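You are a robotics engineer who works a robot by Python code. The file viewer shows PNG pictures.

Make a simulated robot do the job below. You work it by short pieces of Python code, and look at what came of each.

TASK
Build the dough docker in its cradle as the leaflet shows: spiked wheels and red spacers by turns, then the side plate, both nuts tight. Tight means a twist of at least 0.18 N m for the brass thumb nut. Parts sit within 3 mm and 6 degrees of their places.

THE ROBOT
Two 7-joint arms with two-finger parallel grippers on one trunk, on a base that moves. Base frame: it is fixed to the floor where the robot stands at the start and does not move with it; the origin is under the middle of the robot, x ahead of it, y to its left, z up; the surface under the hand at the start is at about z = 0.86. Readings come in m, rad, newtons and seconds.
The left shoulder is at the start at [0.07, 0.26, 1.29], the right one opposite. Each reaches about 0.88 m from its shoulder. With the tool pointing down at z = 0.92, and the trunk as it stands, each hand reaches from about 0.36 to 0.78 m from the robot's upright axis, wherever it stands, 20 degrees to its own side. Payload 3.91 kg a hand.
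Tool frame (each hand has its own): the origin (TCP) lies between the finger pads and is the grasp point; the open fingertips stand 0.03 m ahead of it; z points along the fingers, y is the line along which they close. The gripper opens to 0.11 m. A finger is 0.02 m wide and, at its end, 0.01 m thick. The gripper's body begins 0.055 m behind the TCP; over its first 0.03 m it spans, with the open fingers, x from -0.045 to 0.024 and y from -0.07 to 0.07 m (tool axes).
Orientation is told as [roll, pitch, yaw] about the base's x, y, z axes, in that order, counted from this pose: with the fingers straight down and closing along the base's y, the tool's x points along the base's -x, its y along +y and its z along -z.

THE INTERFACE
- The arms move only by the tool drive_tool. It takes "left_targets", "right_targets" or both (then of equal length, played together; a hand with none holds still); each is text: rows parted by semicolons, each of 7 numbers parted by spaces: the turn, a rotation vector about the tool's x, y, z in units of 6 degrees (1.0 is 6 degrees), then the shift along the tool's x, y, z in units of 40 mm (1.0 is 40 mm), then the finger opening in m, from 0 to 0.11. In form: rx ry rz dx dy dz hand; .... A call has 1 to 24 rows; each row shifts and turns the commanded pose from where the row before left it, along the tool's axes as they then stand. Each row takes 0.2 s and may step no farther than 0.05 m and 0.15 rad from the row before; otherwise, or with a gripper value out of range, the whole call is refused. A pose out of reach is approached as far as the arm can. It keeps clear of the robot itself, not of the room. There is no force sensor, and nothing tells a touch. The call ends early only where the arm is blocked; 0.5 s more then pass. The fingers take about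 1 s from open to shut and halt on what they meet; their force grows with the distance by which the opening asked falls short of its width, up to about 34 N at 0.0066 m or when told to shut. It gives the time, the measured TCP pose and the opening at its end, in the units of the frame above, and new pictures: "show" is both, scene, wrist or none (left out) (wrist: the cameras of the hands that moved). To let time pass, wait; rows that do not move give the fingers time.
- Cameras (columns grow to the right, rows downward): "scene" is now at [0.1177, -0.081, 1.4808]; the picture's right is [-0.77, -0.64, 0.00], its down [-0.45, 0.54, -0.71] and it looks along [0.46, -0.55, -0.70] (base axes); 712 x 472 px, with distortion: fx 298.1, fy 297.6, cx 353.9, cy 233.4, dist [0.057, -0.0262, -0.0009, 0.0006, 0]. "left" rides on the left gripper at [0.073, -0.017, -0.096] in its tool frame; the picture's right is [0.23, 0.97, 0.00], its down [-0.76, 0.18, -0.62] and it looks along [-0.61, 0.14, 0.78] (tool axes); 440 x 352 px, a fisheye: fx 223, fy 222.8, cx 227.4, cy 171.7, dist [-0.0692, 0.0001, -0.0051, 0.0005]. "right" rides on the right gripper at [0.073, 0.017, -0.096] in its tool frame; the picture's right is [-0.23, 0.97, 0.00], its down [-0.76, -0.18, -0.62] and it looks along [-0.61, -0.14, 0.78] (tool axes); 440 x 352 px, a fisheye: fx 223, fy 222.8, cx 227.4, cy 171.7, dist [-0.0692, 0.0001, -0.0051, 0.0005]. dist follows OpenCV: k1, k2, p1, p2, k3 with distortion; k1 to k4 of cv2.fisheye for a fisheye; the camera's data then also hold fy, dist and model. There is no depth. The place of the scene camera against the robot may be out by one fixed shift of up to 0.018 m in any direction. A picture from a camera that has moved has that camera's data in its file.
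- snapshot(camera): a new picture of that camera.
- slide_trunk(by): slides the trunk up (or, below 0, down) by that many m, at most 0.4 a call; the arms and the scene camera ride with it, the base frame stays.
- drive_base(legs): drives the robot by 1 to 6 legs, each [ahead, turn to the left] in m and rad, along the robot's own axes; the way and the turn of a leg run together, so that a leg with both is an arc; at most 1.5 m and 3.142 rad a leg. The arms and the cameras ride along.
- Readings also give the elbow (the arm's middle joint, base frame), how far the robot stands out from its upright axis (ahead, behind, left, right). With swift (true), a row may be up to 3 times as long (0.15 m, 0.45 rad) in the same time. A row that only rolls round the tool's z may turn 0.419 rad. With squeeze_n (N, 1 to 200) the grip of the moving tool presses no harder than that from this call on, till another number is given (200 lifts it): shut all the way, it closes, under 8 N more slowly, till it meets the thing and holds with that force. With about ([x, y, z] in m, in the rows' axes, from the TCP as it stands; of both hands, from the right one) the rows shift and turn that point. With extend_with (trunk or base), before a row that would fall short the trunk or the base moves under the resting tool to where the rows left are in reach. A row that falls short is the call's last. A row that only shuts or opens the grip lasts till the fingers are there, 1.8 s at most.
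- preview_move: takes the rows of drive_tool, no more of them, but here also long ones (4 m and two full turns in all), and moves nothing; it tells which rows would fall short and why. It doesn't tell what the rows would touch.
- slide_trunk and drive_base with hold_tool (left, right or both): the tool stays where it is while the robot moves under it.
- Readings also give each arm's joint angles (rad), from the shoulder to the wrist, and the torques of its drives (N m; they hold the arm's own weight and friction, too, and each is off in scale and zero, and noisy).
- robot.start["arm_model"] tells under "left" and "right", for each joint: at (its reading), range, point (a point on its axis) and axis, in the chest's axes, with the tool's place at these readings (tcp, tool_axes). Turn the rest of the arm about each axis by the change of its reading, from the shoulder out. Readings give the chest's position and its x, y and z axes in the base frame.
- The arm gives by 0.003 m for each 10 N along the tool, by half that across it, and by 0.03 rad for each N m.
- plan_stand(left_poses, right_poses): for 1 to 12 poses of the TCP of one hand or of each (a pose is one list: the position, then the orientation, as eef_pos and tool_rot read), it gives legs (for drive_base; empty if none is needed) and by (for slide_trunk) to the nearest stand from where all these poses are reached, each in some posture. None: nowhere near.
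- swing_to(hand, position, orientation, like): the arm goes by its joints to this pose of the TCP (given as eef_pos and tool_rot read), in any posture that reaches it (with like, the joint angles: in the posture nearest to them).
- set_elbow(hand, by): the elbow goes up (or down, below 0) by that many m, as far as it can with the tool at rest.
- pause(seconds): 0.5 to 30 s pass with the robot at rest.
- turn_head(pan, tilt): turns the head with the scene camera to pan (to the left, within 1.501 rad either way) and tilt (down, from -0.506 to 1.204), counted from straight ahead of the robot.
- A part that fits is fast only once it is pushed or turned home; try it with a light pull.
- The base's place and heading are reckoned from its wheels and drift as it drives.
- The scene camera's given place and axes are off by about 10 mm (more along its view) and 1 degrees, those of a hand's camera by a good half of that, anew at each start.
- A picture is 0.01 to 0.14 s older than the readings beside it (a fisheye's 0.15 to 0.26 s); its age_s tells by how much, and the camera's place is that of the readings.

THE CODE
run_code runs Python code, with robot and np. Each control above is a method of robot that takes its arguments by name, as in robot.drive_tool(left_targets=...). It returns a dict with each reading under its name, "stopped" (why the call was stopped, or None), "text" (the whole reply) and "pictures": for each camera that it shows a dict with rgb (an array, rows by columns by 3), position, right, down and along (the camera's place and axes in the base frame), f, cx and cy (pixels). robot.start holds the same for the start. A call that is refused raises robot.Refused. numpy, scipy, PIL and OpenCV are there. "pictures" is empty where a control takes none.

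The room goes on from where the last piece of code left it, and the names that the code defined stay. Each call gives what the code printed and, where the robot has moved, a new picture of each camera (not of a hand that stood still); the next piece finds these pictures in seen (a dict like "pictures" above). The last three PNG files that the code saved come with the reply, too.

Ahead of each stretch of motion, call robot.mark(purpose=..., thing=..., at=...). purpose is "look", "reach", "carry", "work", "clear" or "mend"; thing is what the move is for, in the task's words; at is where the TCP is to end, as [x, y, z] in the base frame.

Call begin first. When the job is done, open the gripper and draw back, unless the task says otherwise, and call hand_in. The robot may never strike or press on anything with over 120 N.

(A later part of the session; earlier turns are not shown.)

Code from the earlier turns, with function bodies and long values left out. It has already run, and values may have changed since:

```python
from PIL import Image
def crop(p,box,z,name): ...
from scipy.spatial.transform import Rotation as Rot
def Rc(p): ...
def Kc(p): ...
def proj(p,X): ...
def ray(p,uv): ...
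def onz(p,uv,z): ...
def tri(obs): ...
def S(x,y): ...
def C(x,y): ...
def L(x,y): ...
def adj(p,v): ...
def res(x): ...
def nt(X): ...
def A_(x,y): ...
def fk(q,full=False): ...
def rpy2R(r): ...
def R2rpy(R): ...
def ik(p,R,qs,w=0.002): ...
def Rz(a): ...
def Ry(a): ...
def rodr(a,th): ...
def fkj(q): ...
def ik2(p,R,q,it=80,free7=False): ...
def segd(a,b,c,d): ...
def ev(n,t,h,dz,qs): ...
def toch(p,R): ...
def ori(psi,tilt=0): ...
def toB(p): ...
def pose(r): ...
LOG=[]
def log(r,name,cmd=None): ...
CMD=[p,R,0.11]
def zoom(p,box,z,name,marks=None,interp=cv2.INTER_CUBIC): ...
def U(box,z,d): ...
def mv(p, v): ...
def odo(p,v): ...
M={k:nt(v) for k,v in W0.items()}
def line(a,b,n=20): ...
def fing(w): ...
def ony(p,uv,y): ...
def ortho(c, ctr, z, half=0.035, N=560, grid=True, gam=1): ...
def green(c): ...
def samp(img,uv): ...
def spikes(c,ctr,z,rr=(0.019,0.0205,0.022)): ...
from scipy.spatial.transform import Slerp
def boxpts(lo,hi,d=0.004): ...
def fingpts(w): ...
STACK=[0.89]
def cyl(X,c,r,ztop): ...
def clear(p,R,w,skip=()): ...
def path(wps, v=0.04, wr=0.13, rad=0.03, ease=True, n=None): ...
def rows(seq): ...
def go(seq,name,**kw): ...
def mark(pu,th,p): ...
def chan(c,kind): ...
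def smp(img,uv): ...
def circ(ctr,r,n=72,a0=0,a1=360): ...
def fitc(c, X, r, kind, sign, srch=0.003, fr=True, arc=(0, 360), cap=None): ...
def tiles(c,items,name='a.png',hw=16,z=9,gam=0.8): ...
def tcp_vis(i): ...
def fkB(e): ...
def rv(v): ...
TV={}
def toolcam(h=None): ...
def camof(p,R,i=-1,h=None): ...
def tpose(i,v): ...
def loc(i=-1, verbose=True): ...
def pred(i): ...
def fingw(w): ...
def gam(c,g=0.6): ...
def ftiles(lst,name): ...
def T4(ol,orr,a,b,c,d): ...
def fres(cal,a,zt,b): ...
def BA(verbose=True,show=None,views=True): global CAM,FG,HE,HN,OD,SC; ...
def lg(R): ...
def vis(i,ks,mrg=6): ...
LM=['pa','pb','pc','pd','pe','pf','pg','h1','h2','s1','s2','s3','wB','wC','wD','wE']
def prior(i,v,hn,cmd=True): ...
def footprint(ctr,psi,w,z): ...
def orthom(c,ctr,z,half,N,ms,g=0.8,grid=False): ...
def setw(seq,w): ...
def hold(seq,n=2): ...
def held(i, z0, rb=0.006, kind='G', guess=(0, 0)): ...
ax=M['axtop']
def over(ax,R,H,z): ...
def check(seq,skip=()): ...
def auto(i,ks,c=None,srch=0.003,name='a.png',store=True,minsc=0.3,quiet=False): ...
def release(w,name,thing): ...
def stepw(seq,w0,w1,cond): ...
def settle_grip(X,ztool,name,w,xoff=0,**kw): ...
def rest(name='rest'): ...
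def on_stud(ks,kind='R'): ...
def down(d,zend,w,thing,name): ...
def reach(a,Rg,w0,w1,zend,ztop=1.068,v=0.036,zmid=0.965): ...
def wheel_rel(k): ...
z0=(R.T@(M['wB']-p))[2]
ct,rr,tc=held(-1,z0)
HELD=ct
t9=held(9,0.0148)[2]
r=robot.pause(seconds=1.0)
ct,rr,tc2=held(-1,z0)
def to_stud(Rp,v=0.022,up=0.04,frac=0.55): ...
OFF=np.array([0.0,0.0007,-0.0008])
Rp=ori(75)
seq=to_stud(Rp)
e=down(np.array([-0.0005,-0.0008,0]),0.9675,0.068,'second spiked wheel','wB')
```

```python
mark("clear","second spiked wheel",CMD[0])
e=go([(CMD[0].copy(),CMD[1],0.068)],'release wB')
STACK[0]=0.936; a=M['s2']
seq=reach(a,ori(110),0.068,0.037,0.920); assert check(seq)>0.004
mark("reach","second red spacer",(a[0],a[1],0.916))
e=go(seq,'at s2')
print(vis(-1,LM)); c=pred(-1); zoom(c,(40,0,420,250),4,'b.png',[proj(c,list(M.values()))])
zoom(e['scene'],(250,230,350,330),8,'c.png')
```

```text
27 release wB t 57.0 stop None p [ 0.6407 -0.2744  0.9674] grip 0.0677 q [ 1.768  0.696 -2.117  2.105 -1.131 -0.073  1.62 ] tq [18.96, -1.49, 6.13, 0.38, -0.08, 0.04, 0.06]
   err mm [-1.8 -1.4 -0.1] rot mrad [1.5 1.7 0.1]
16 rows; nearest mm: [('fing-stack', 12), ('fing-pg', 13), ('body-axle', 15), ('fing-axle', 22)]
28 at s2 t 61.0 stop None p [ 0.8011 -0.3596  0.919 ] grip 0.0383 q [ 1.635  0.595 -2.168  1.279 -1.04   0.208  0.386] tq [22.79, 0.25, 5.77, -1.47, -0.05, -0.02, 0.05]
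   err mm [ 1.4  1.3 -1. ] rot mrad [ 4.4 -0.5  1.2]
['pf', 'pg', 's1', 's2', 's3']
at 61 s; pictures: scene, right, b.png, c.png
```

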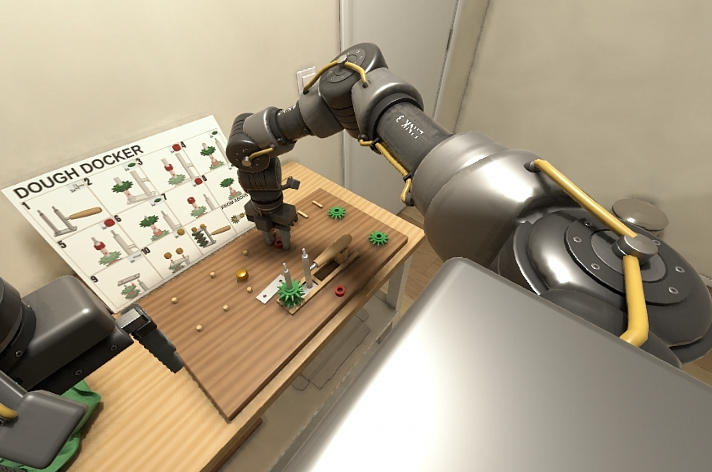

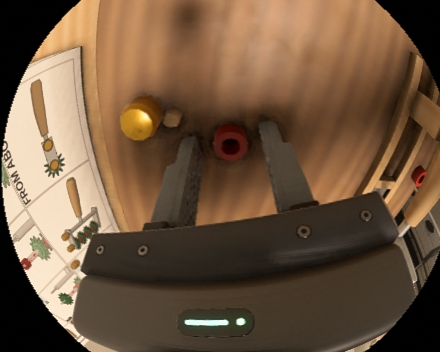

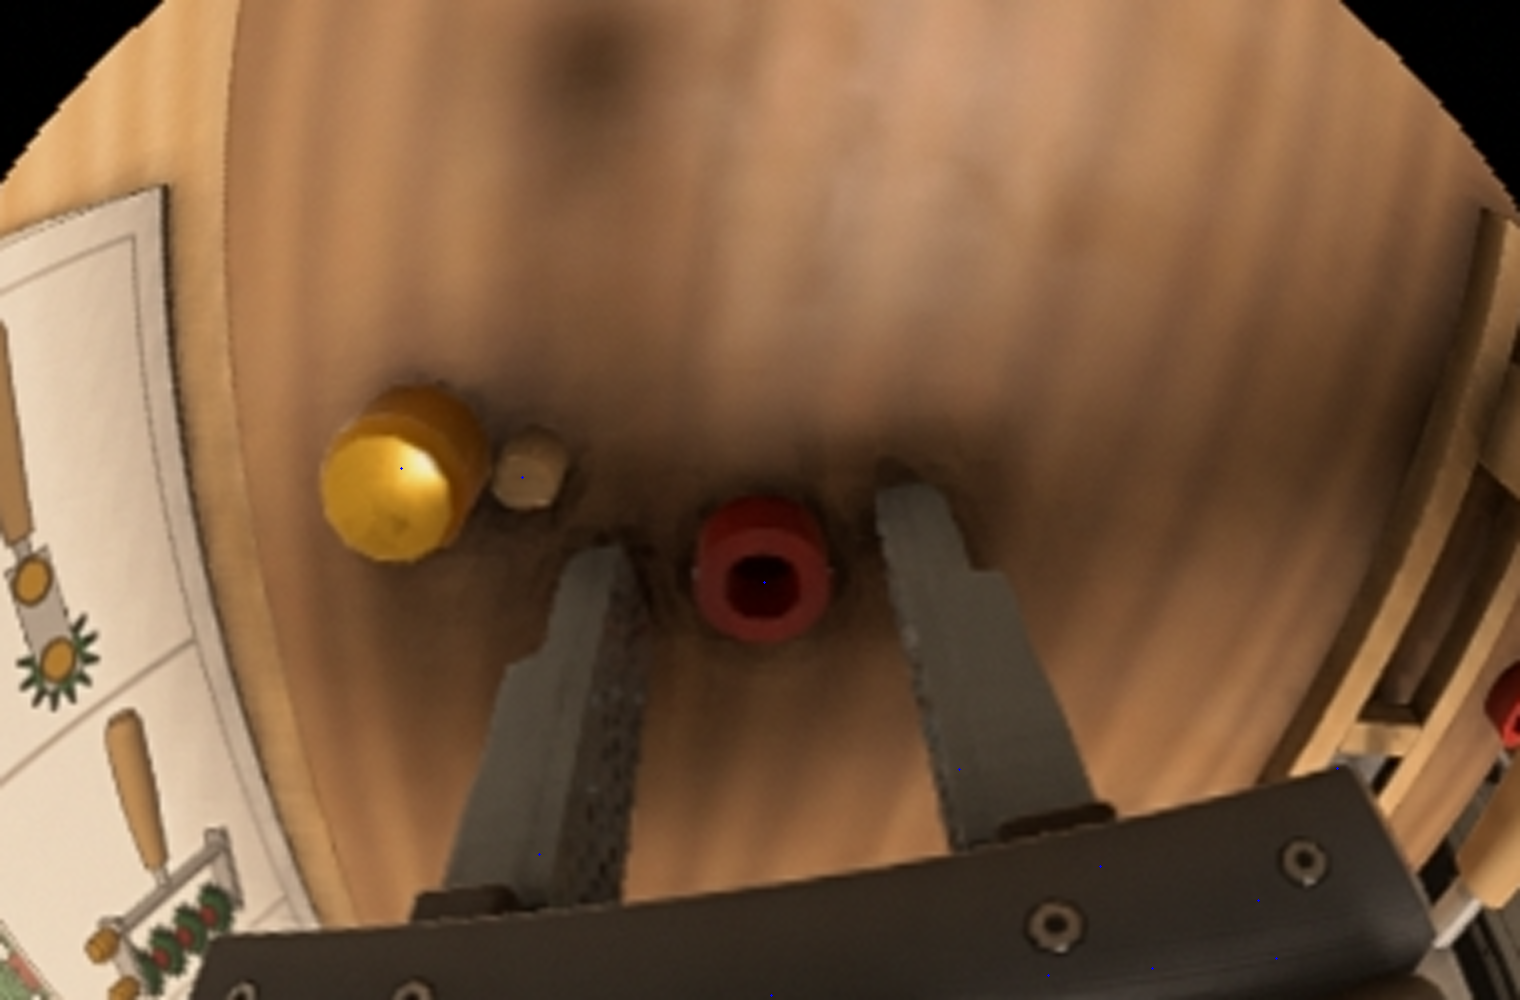

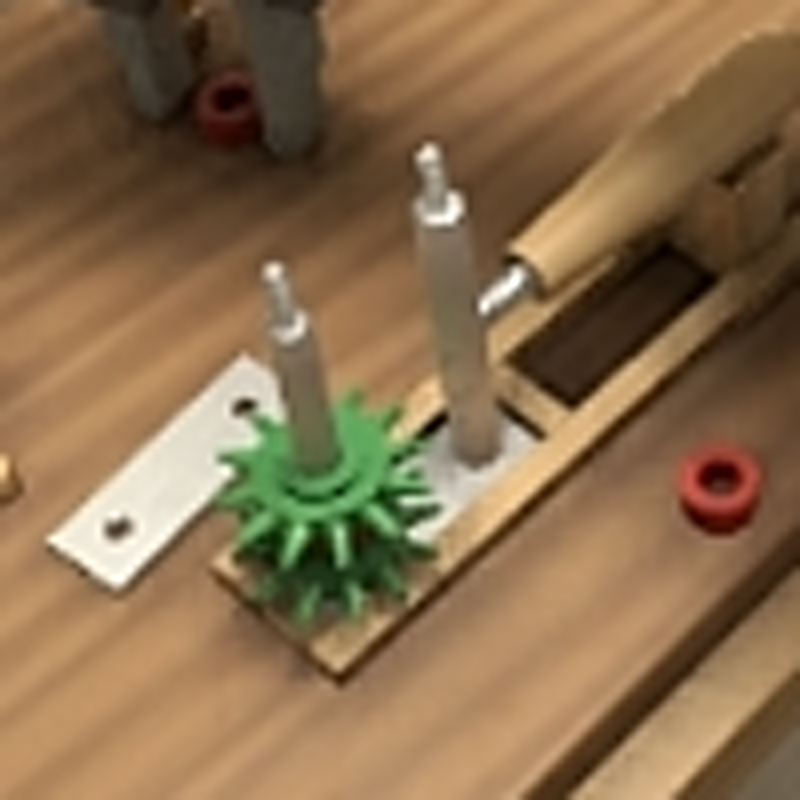

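```python
auto(-1,['s2','pg'],None,0.002); p,R=loc()
e=settle_grip(M['s2'],0.0203,'grip s2',0.037)
i=len(LOG)-1; auto(-1,['pg'],None,0.002,None); p,R=loc()
z0=(R.T@(M['s2']-p))[2]; ct,rr,tc=held(-1,z0,0.006,'R'); HELD=ct; print(HELD*1e3,rr)
zoom(gam(tc,0.7),(185,105,280,185),8,'b.png',[proj(tc,circ(ct,rr,24)),proj(tc,circ(ct,0.011,36))])
```

```text
s2 [0.1 1. ] r6.0 q0.63 | pg [-0.3  1.1] r5.0 q0.61 | 
loc 28 [ 0.8001 -0.3613  0.9189] vs cmd [ 0.5 -0.4 -1.1  4.5 -0.2  0.1] {'s2': [0.3, 0.0], 'pg': [-0.3, -0.1]}
shift [-0.4253  0.3458  3.1364]
29 grip s2 t 62.9 stop None p [ 0.7993 -0.3616  0.9165] grip 0.0218 q [ 1.63   0.597 -2.168  1.281 -1.037  0.201  0.386] tq [23.08, -0.27, 5.39, -1.38, -0.05, -0.05, 0.05]
   err mm [ 0.1 -1.  -0.4] rot mrad [-0.6 -1.3  0.2]
pg [-0.   0.5] r5.1 q0.58 | 
loc 29 [ 0.7991 -0.3621  0.9162] vs cmd [-0.1 -1.4 -0.7 -0.1 -2.  -0.4] {'pg': [-0.0, -0.1]}
[-0.1896 -0.0427 20.6747] 0.006093013278562568
at 63 s; pictures: scene, right, a.png, b.png
```

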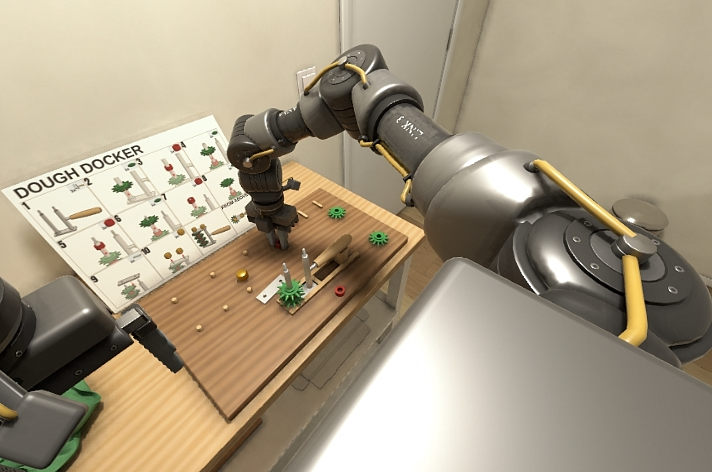

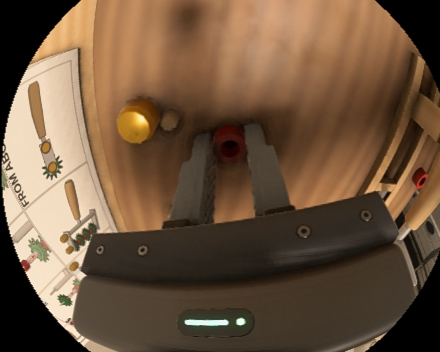

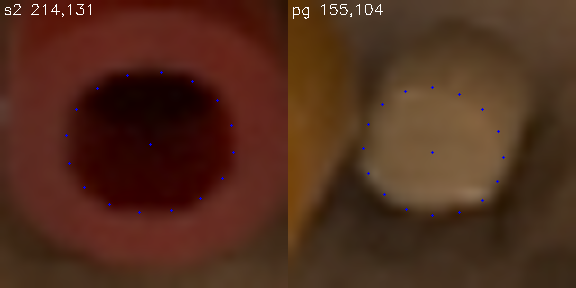

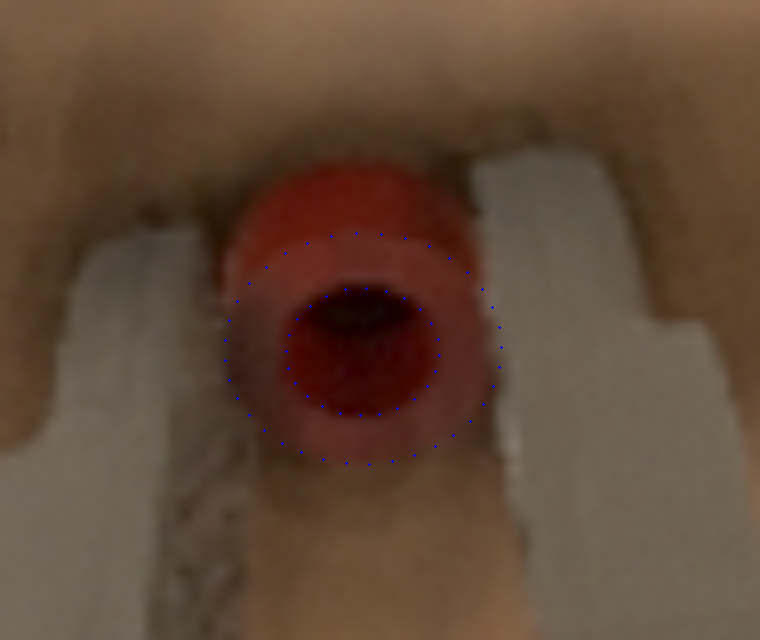

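```python
Rp=ori(85); seq=to_stud(Rp,v=0.03); assert check(seq)>0.004
mark("carry","second red spacer",(ax[0],ax[1],0.973))
e=go(seq,'s2 on stud')
d,p,R=on_stud(['h2','h1','pf','pa','pe','pg'],'R')
c=CAM[len(LOG)-1]; ax=M['axtop']
Image.fromarray(np.hstack([ortho(c,ax,z,N=500,gam=0.7) for z in (0.926,0.930,0.934)])).save('b.png')
```

```text
[(179, -117), (173, -90), (154, -69), (134, -48), (113, -28), (93, -8), (71, 10), (44, 15), (13, 14), (0, 6), (0, -4), (0, -10), (0, -10), (0, -10)]
14 rows; nearest mm: [('fing-axle', 8), ('fing-pg', 16), ('fing-post', 28), ('fing-pf', 58)]
30 s2 on stud t 65.8 stop None p [ 0.6457 -0.2725  1.0396] grip 0.0218 q [ 1.925  0.714 -2.047  2.161 -1.227  0.091  1.499] tq [18.54, -1.88, 6.32, -0.57, -0.02, 0.08, 0.03]
   err mm [ 1.3 -0.9  0.2] rot mrad [ 1.7 -3.2 -1.5]
posttop [-0.3 -0.9] r2.1 q0.66 | h2 [ 0.  -0.4] r2.8 q0.96 | h1(NO) [-0.5 -1.5] r1.7 q1.04 | pf [ 0.2 -0. ] r4.8 q0.60 | pa [ 0.1 -0.6] r4.8 q0.61 | pe [0.4 0.3] r4.6 q0.60 | pg [0.1 0.3] r5.1 q0.89 | 
loc 30 [ 0.6458 -0.2717  1.0391] vs cmd [ 1.4 -0.1 -0.3  0.9 -0.8 -2. ] {'posttop': [-0.0, 0.7], 'h2': [0.0, -0.0], 'pf': [-0.1, -0.2], 'pa': [0.2, 0.1], 'pe': [-0.0, -0.3], 'pg': [-0.2, -0.4]}
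stud in tool [-0.8376  1.4551 22.1851] bore [-0.1896 -0.0427 20.6747] now [-0.7416  0.117  20.6747] 5.6
shift [-1.4329  0.7804  0.    ]
at 66 s; pictures: scene, right, a.png, b.png
```

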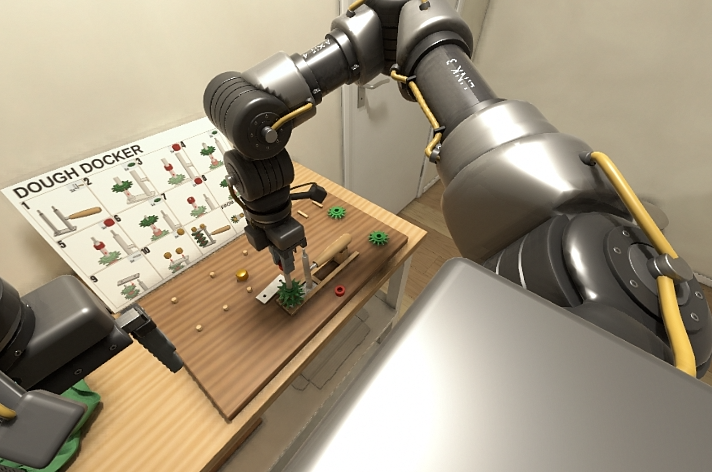

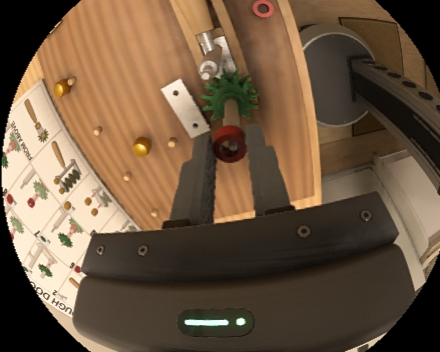

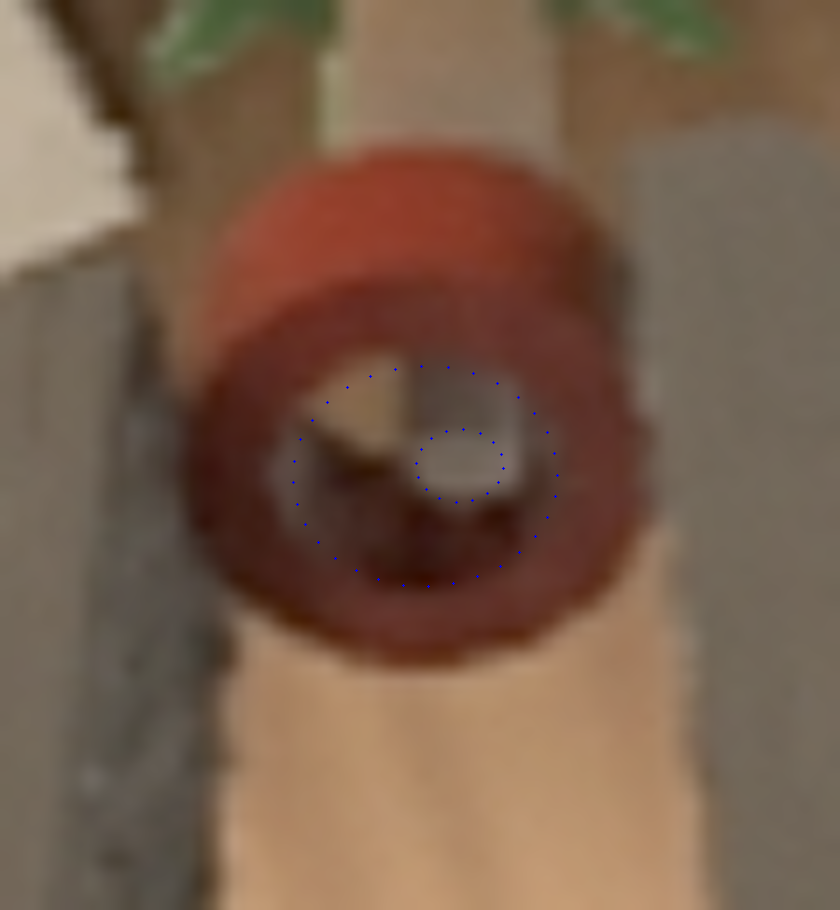

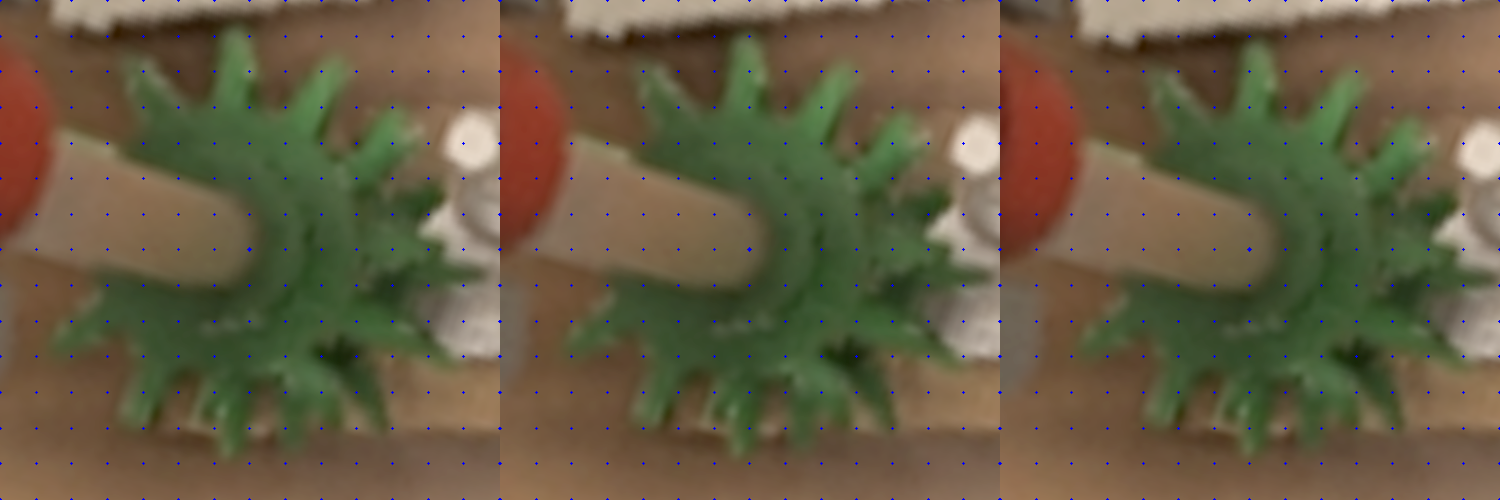

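```python
def down(d,zend,name,drift=0.0):
    c0=CMD[0]+d; z=c0[2]; Rp=CMD[1]; zs=[z-0.002]
    for st in (0.005,0.006,0.008,0.011,0.012,0.012,0.012):
        if zs[-1]-st>zend+0.002: zs.append(zs[-1]-st)
    if zs[-1]-zend>0.007: zs.append(zend+0.003)
    zs+=[zend,zend]
    seq=[(np.array([c0[0]-drift*np.clip((z-0.012-zz)/0.04,0,1),c0[1],zz]),Rp,0.0) for zz in zs]
    print(np.round(zs,4)); check(seq)
    e=go(seq,name+' down'); zoom(gam(e['cam'],0.8),(140,60,320,230),5,'a.png'); return e
e=down(np.array([-0.0016,0.0006,0]),0.974,'s2')
```

```text
[1.0374 1.0324 1.0264 1.0184 1.0074 0.9954 0.9834 0.977  0.974  0.974 ]
10 rows; nearest mm: [('fing-axle', 3), ('fing-stack', 8), ('body-axle', 12), ('body-post', 25)]
31 s2 down t 68.0 stop None p [ 0.6431 -0.2705  0.9738] grip 0.0218 q [ 1.777  0.695 -2.096  2.108 -1.152 -0.059  1.461] tq [18.45, -1.43, 6.23, 0.39, -0.15, -0.03, 0.04]
   err mm [ 0.3  0.5 -0.2] rot mrad [ 1.9 -1.2 -1.5]
at 68 s; pictures: scene, right, a.png
```

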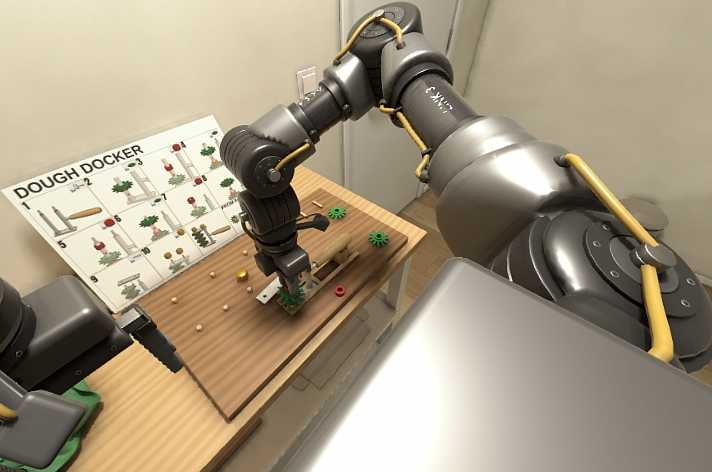

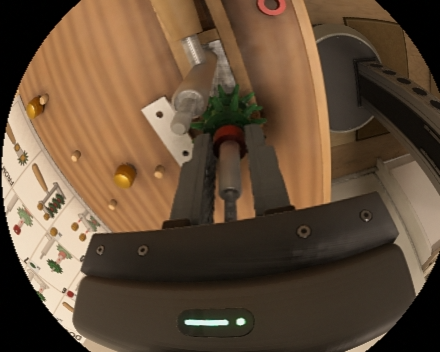

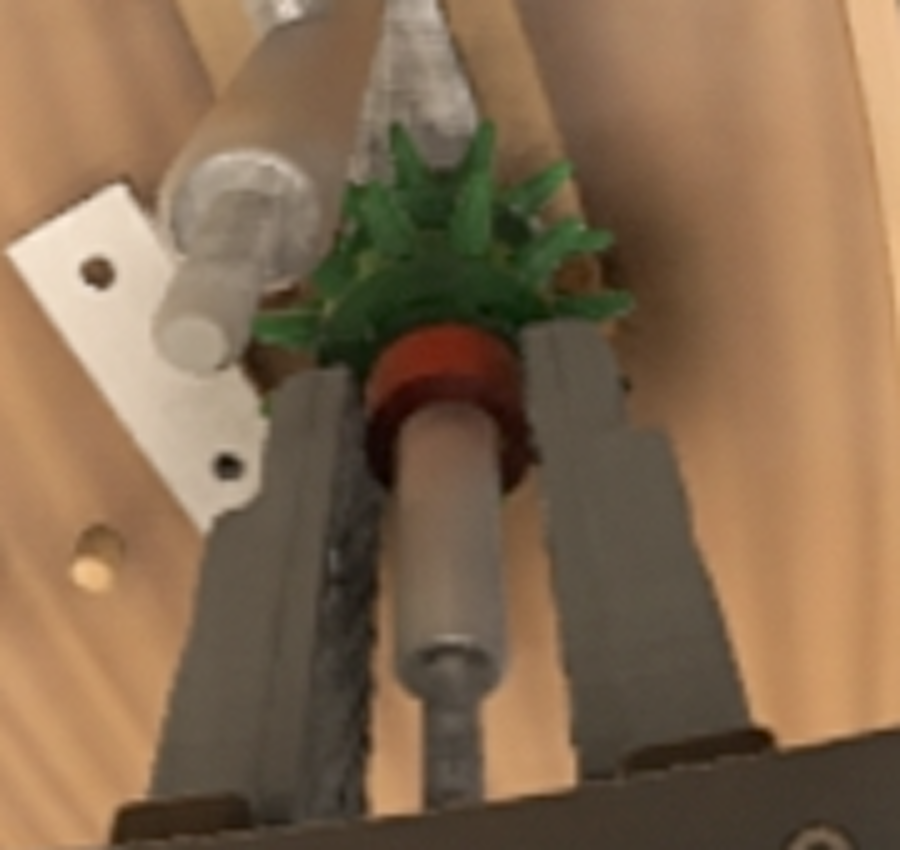

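```python
mark("clear","second red spacer",CMD[0])
e=go([(CMD[0].copy(),CMD[1],0.036)],'release s2')
STACK[0]=0.952; a=M['wD']
seq=reach(a,ori(80.9),0.036,0.071,0.923,v=0.04); assert check(seq)>0.004
print(robot.preview_move(right_targets=rows(seq))['text'])
mark("reach","third spiked wheel",(a[0],a[1],0.915))
e=go(seq,'at wD')
print(vis(-1,LM)); c=pred(-1); zoom(c,(40,0,420,250),4,'b.png',[proj(c,list(M.values()))])
zoom(e['scene'],(250,230,350,330),8,'c.png')
```

```text
32 release s2 t 68.5 stop None p [ 0.6435 -0.2713  0.9749] grip 0.0354 q [ 1.778  0.693 -2.096  2.112 -1.152 -0.059  1.464] tq [17.85, -0.9, 6.06, 0.18, 0.04, -0.07, 0.02]
   err mm [ 0.7 -0.3  0.9] rot mrad [ 1.7 -3.2 -1.5]
18 rows; nearest mm: [('fing-stack', 3), ('fing-axle', 10), ('fing-post', 21), ('body-axle', 23)]
Traceback (most recent call last):
  File "code66", line 5, in <module>
    seq=reach(a,ori(80.9),0.036,0.071,0.923,v=0.04); assert check(seq)>0.004
                                                            ^^^^^^^^^^^^^^^^
AssertionError
at 69 s; pictures: scene, right
```

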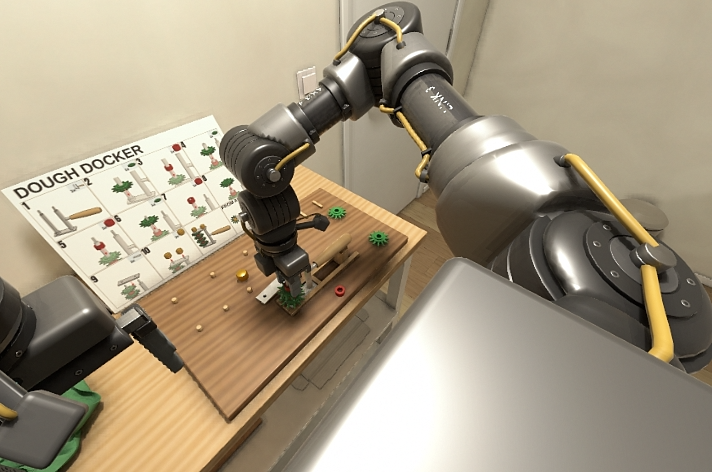

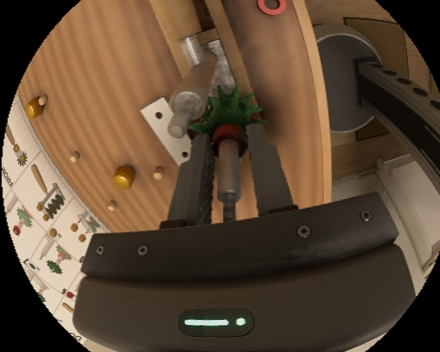

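```python
t_=robot.preview_move(right_targets=rows(seq))['text']; print(t_); assert t_.startswith('every')
mark("reach","third spiked wheel",(a[0],a[1],0.915))
e=go(seq,'at wD')
print(vis(-1,LM)); c=pred(-1); zoom(c,(40,0,420,250),4,'b.png',[proj(c,list(M.values()))])
zoom(e['scene'],(250,230,350,330),8,'c.png')
```

```text
every row is in reach
33 at wD t 72.2 stop None p [ 0.7684 -0.5494  0.9232] grip 0.0706 q [ 1.609  0.843 -2.171  1.026 -1.08   0.304  0.421] tq [20.51, -0.75, 4.93, -1.86, 0.03, -0.12, 0.12]
   err mm [ 0.1 -0.2  0.2] rot mrad [-1.1 -0.8  2.1]
['wC', 'wD']
at 72 s; pictures: scene, right, b.png, c.png
```

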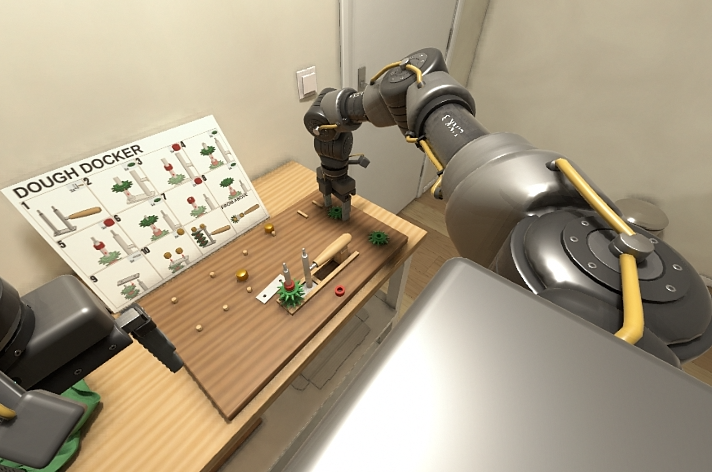

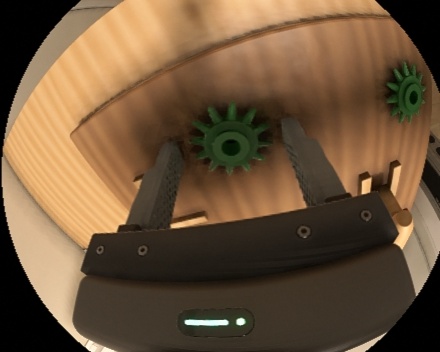

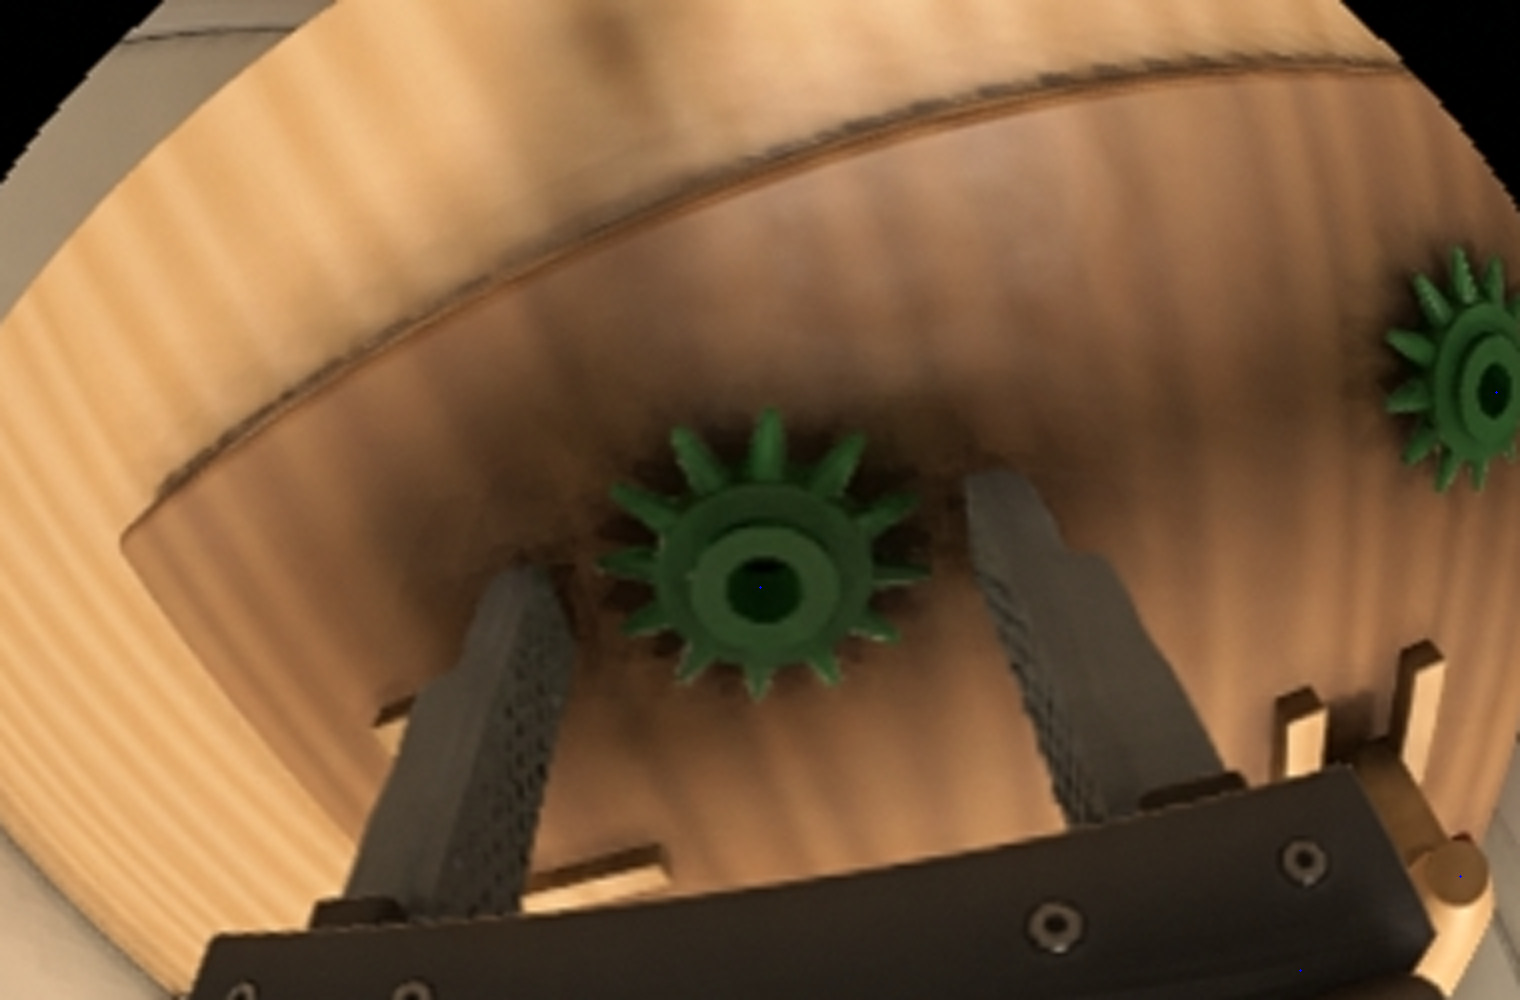

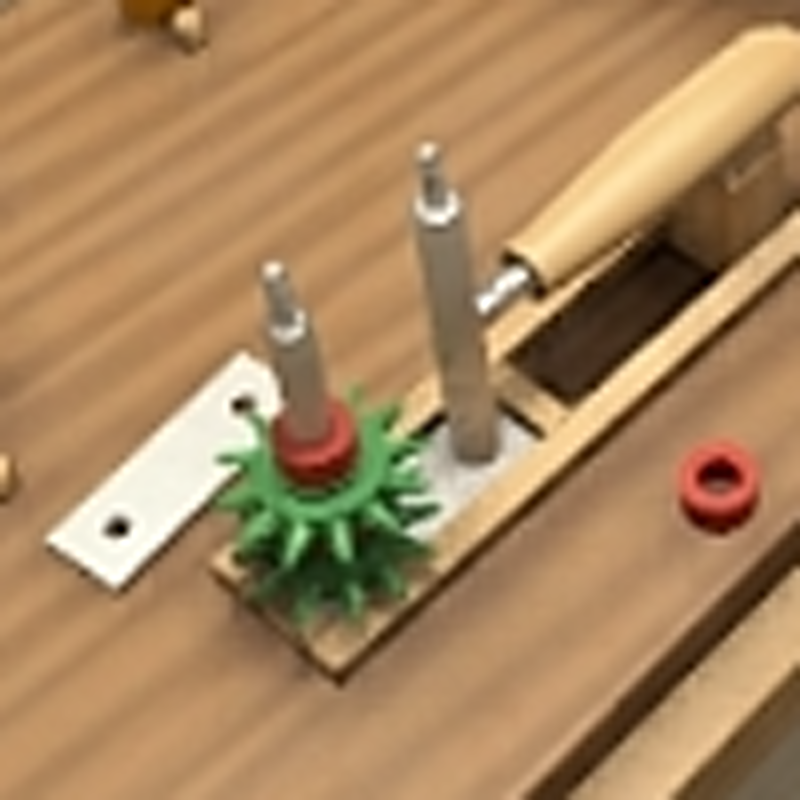

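```python
auto(-1,['wD','wC'],None,0.003,None)
BA(show=['wD','wC','axtop'],views=1)
dy=wheel_rel('wD'); i=len(LOG)-1; c=CAM[i]; w=M['wD']
ph=spikes(c,w,w[2]-0.008,(0.022,0.024,0.026))[1]; th=np.radians(ph+30*np.arange(12))
zoom(gam(c,0.55),(165,90,300,190),11,'a.png',[proj(c,np.c_[w[0]+0.029*np.cos(th),w[1]+0.029*np.sin(th),np.full(12,w[2]-0.008)]),proj(c,circ(w,0.012,36)),proj(c,circ(w-[0,0,0.003],0.0185,36))])
print(spikes(c,M['wC'],w[2]-0.008,(0.022,0.024,0.026)))
```

```text
wD [-0.3  1. ] r6.1 q0.67 | wC [ 0.7 -0.5] r6.0 q0.72 | 
cost 136.3 hand [ 0.0761  0.0153 -0.0977] [-0.0119  0.0053  0.0015] sd [0.0004 0.0002 0.0009 0.0012 0.0012 0.0011] finger [0.0098 0.0297 0.0007] [0.0001 0.0007 0.0002]
33 [-0.3  0.1  0.1 -0.7 -0.1  0.4] [-0.2 -0.1  0.3 -1.9 -0.9  2.5]
axtop [ 0.6445 -0.2707  1.017 ] [0.3 0.3 0.9]
wC [ 0.6136 -0.545   0.8997] [0.7 0.6 1. ]
wD [ 0.768  -0.5482  0.8998] [0.6 0.6 1. ]
S1 {'s3': [-0.1, 0.8]}
S0 {'wA': [-0.2, 0.8], 'c1': [-0.3, 1.0]}
in tool [-1.1572  0.2516 23.538 ] (np.int64(12), np.float64(6.264402389526367)) yaw to add 0.22138761760047032 px [[230.5595 147.43  ]]
(np.int64(12), np.float64(4.709864616394043))
at 72 s; pictures: a.png
```

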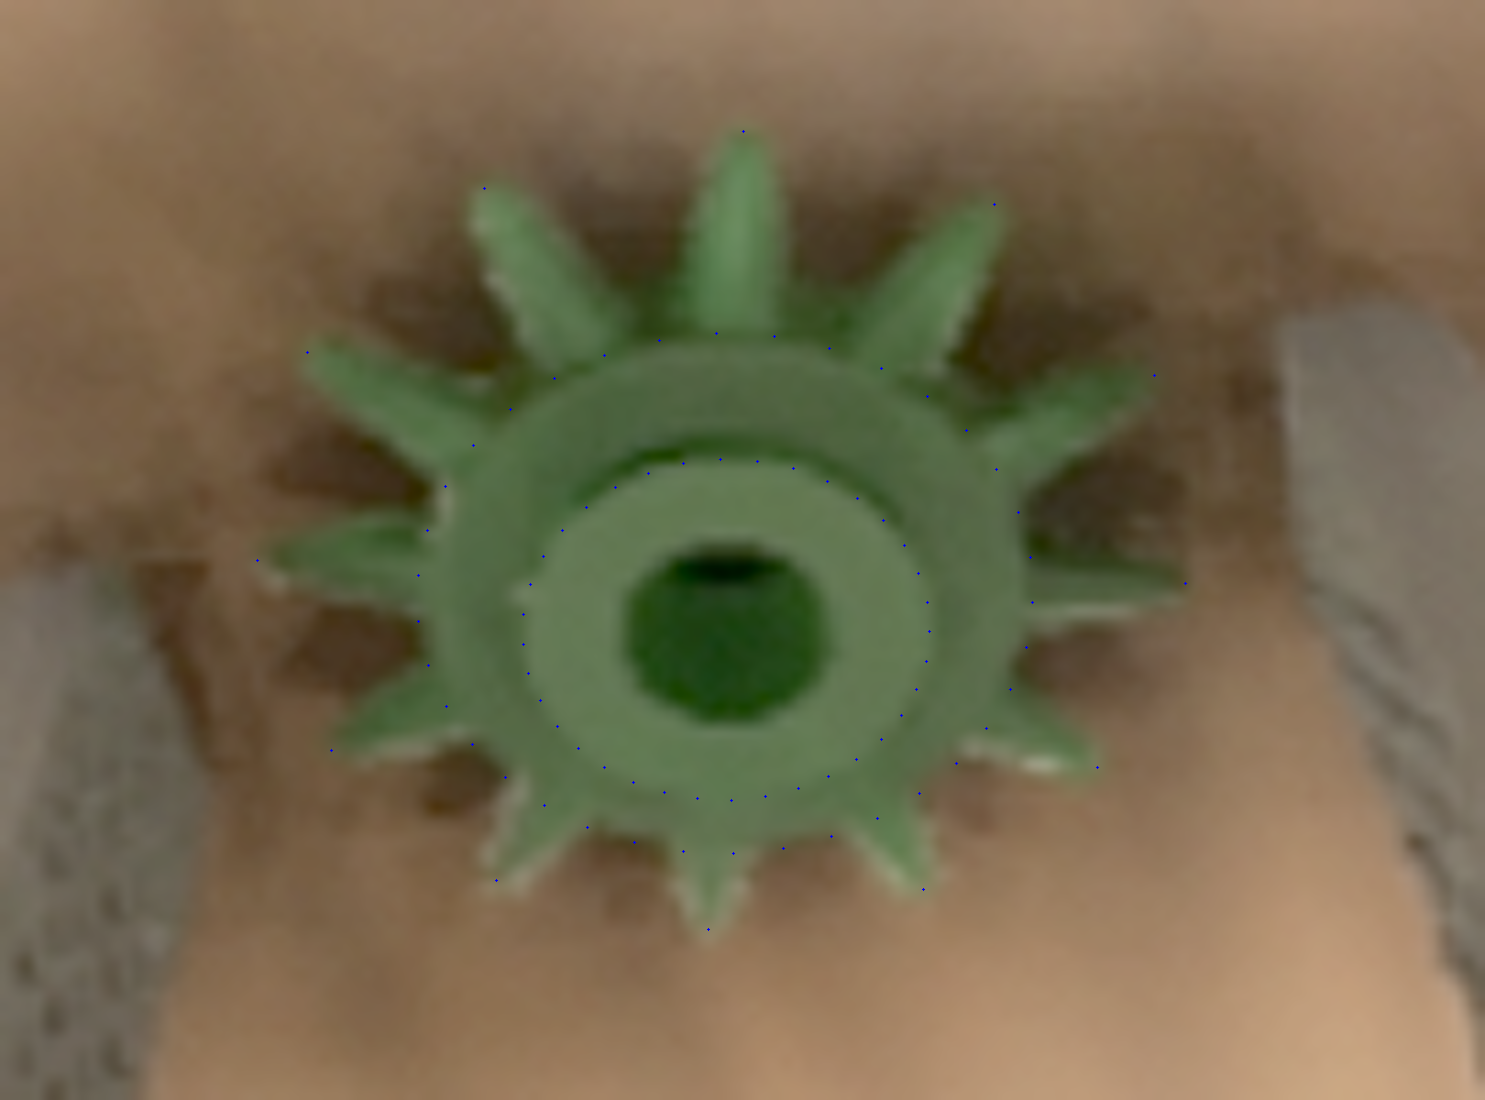

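```python
def wheel_grip(k,lms,dy):
    i=len(LOG)-1; p,R=tpose(i,TV[i]); t=R.T@(M[k]-p); d=np.array([t[0]+0.0002,t[1],t[2]-0.0158]); print('shift',d*1e3)
    c_=CMD[0]+R@d; Rg=Rz(np.radians(dy))@CMD[1]
    go([(CMD[0]+R@(d*[1,1,0.65]),Rg,0.063)]+[(c_,Rg,0.063)]*3,'down '+k)
    auto(-1,[k]+lms,None,0.002,None); p,R=loc(); t=R.T@(M[k]-p); ct,rr,tc=held(-1,t[2]); print('in tool',t*1e3,ct*1e3)
    d=np.array([ct[0]+0.0002,0,max(0,t[2]-0.0158)]); seq=[]
    if abs(d[0])>0.0005 or d[2]>0.0008: seq=[(CMD[0]+R@d,Rg,0.063)]; print('shift',d*1e3)
    c_=seq[0][0] if seq else CMD[0].copy()
    go(seq+[(c_,Rg,0.0)]*2,'grip '+k)
    auto(-1,lms,None,0.002,None); p,R=loc()
    z0=t[2]-(d[2] if seq else 0); ct,rr,tc=held(-1,z0); print('held',ct*1e3,rr,(R.T@(M[k]-p))[2])
    Image.fromarray(np.hstack([zoom(gam(x,0.7),(170,95,290,195),6,None) for x in (t9,tc)])).save('a.png')
    return ct
HELD=wheel_grip('wD',['wC'],dy)
```

```text
shift [-0.9572  0.2516  7.738 ]
34 down wD t 74.0 stop None p [ 0.7685 -0.5492  0.9156] grip 0.0645 q [ 1.59   0.836 -2.169  1.011 -1.066  0.307  0.419] tq [20.69, 0.38, 4.45, -1.71, -0.05, -0.13, 0.06]
   err mm [ 0.3 -0.9  0.3] rot mrad [-0.8  1.1 -1.8]
wD [0.6 0.2] r6.2 q0.67 | wC [-0.6  0.6] r6.1 q0.69 | 
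loc 34 [ 0.7675 -0.549   0.915 ] vs cmd [-0.7 -0.8 -0.2 -1.4  1.1 -1.4] {'wD': [0.1, 0.1], 'wC': [-0.2, -0.1]}
in tool [-0.9459 -0.3618 15.2313] [-0.8763 -0.4497 15.2313]
shift [-0.6763  0.      0.    ]
35 grip wD t 75.5 stop None p [ 0.769  -0.549   0.9154] grip 0.056 q [ 1.588  0.836 -2.168  1.012 -1.066  0.305  0.421] tq [20.47, 0.25, 4.53, -1.82, -0.04, -0.03, 0.04]
   err mm [ 0.8 -1.4  0.1] rot mrad [-0.8  1.1 -1.8]
wC [-0.1 -0. ] r6.1 q0.69 | 
loc 35 [ 0.7689 -0.5486  0.9153] vs cmd [ 0.6 -1.   0.  -1.   1.  -2.4] {'wC': [-0.0, 0.0]}
held [ 0.3279 -0.1988 15.2313] 0.006125308301511544 0.015495612571574361
at 76 s; pictures: scene, right, a.png
```

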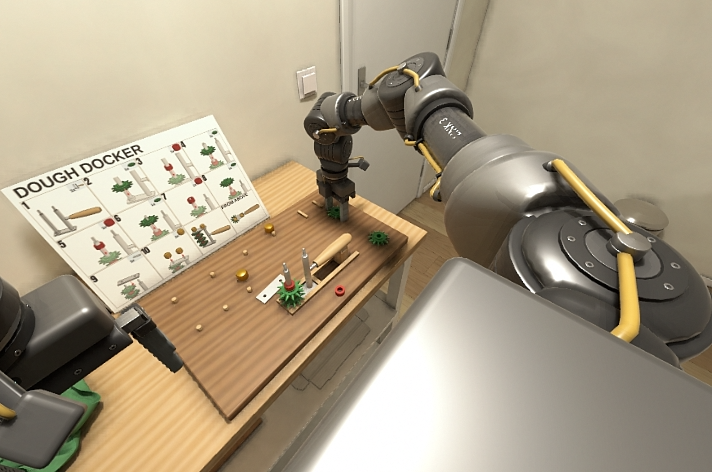

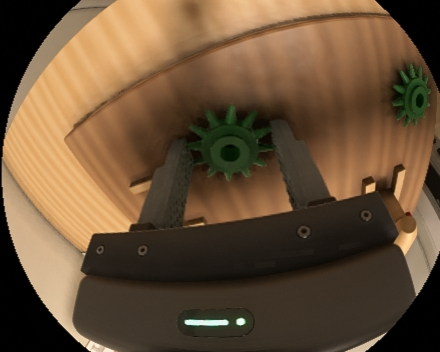

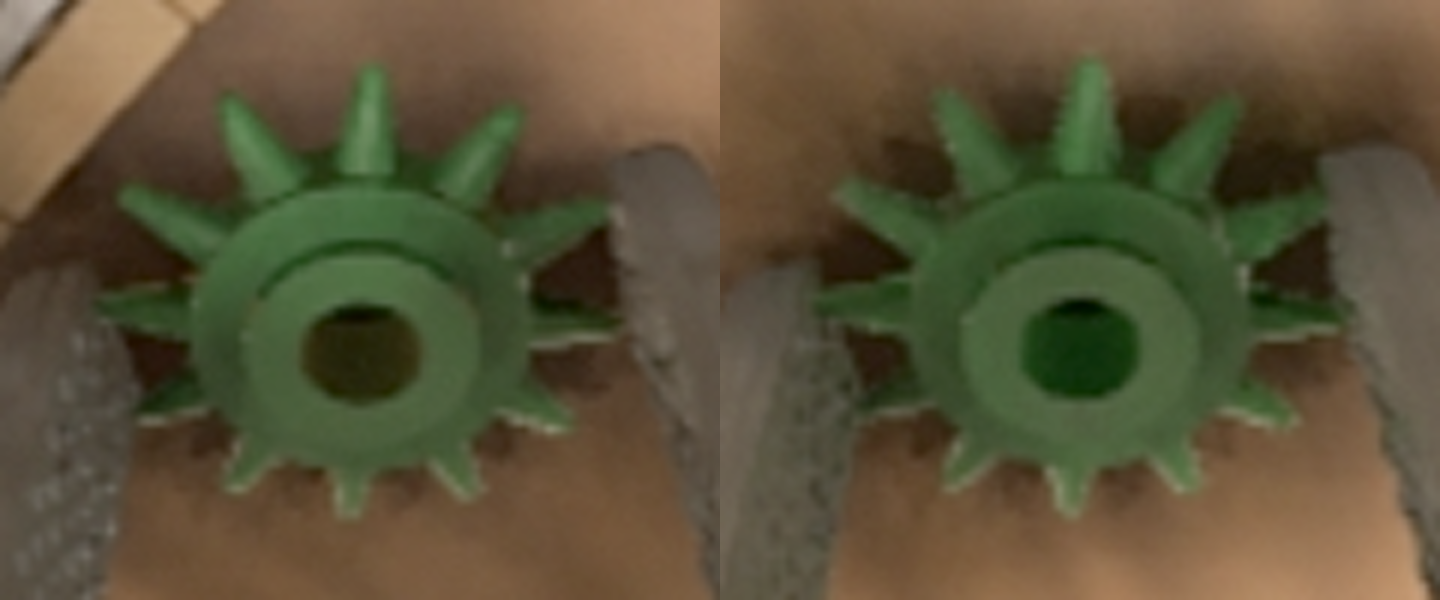

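```python
def to_stud(Rp,v=0.022,up=0.04,flat=0.07,rpart=0.0295):
    ax=M['axtop']; T=over(ax,Rp,HELD,ax[2]+HELD[2]+0.001)-OFF; top=np.r_[T[:2],1.064]
    dv=top-CMD[0]; dv[2]=0; L_=np.linalg.norm(dv); u=dv/L_
    R1=Slerp([0,1],Rot.from_matrix([CMD[1],Rp]))([0.05,0.75]).as_matrix()
    seq=path([(CMD[0]+[0,0,up],R1[0],0),(np.r_[(top-u*min(flat,L_*0.85))[:2],1.064],R1[1],0),(top,Rp,0),(T+[0,0,0.006],Rp,0)],v=v,rad=0.022)
    seq=hold(seq+[(T,Rp,0)],2); b=M['posttop']; ds=[]
    for (a0,_,_),(a1,_,_) in zip([tuple(CMD)]+seq[:-1],seq):
        for a in line(a0,a1,5):
            X=circ(a-[0,0,0.032],rpart,36); X=np.r_[X,circ(a-[0,0,0.032],rpart/2,18)]
            ds.append((cyl(X,b,0.0075,b[2]),np.sqrt((X[:,0]-b[0])**2+(X[:,1]-np.clip(X[:,1],b[1]-0.135,b[1]))**2+(X[:,2]-0.945)**2).min()-0.014))
    print('part to post, handle',np.min(ds,0),[(round(np.hypot(*(a[:2]-T[:2]))*1e3),round((a[2]-0.0325-ax[2])*1e3)) for a,_,_ in seq])
    return seq
OFF=np.array([0.0007,0.0005,-0.0005])
Rp=ori(75); seq=to_stud(Rp,flat=0.10); assert check(seq)>0.004 and len(seq)<=24
mark("carry","third spiked wheel",(ax[0],ax[1],0.984))
e=go(seq,'wD on stud')
d,p,R=on_stud(['h2','pf','pb','pc','pg'],'G')
```

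```text
part to post, handle [0.0122 0.0462] [(303, -123), (302, -103), (291, -88), (273, -78), (254, -68), (235, -58), (217, -48), (198, -38), (179, -28), (161, -18), (142, -8), (124, 2), (105, 10), (84, 14), (63, 15), (42, 15), (21, 15), (3, 9), (0, -2), (0, -10), (0, -16), (0, -16), (0, -16)]
23 rows; nearest mm: [('fing-post', 17), ('fing-axle', 21), ('fing-handle', 42), ('fing-stack', 52)]
36 wD on stud t 80.2 stop None p [ 0.6441 -0.2698  1.0319] grip 0.056 q [ 1.888  0.717 -2.019  2.162 -1.243  0.072  1.674] tq [18.12, -1.5, 6.4, -0.1, -0.07, -0.03, 0.02]
   err mm [ 0.4  1.1 -1.8] rot mrad [2.4 1.4 2.1]
posttop [-0.1 -0.1] r2.1 q0.63 | h2 [-0.1 -0.4] r2.7 q1.01 | pf [-0.9 -0.9] r5.0 q0.54 | pb [-0.1 -1.1] r4.8 q0.50 | pc [ 0.4 -1.4] r4.7 q0.58 | pg [-0.3  0.4] r5.0 q0.93 | 
loc 36 [ 0.6441 -0.2695  1.0328] vs cmd [ 0.4  1.3 -0.9  2.8  1.3  1.7] {'posttop': [-0.1, -0.1], 'h2': [0.0, 0.0], 'pf': [0.0, 0.4], 'pb': [0.1, 0.1], 'pc': [0.4, 0.0], 'pg': [-0.1, -0.4]}
stud in tool [ 1.0803 -0.7805 15.8496] bore [ 0.3279 -0.1988 15.2313] now [ 0.3454 -0.1915 15.2313] 6.1
shift [ 0.3679 -0.8749  0.    ]
at 80 s; pictures: scene, right, a.png
```

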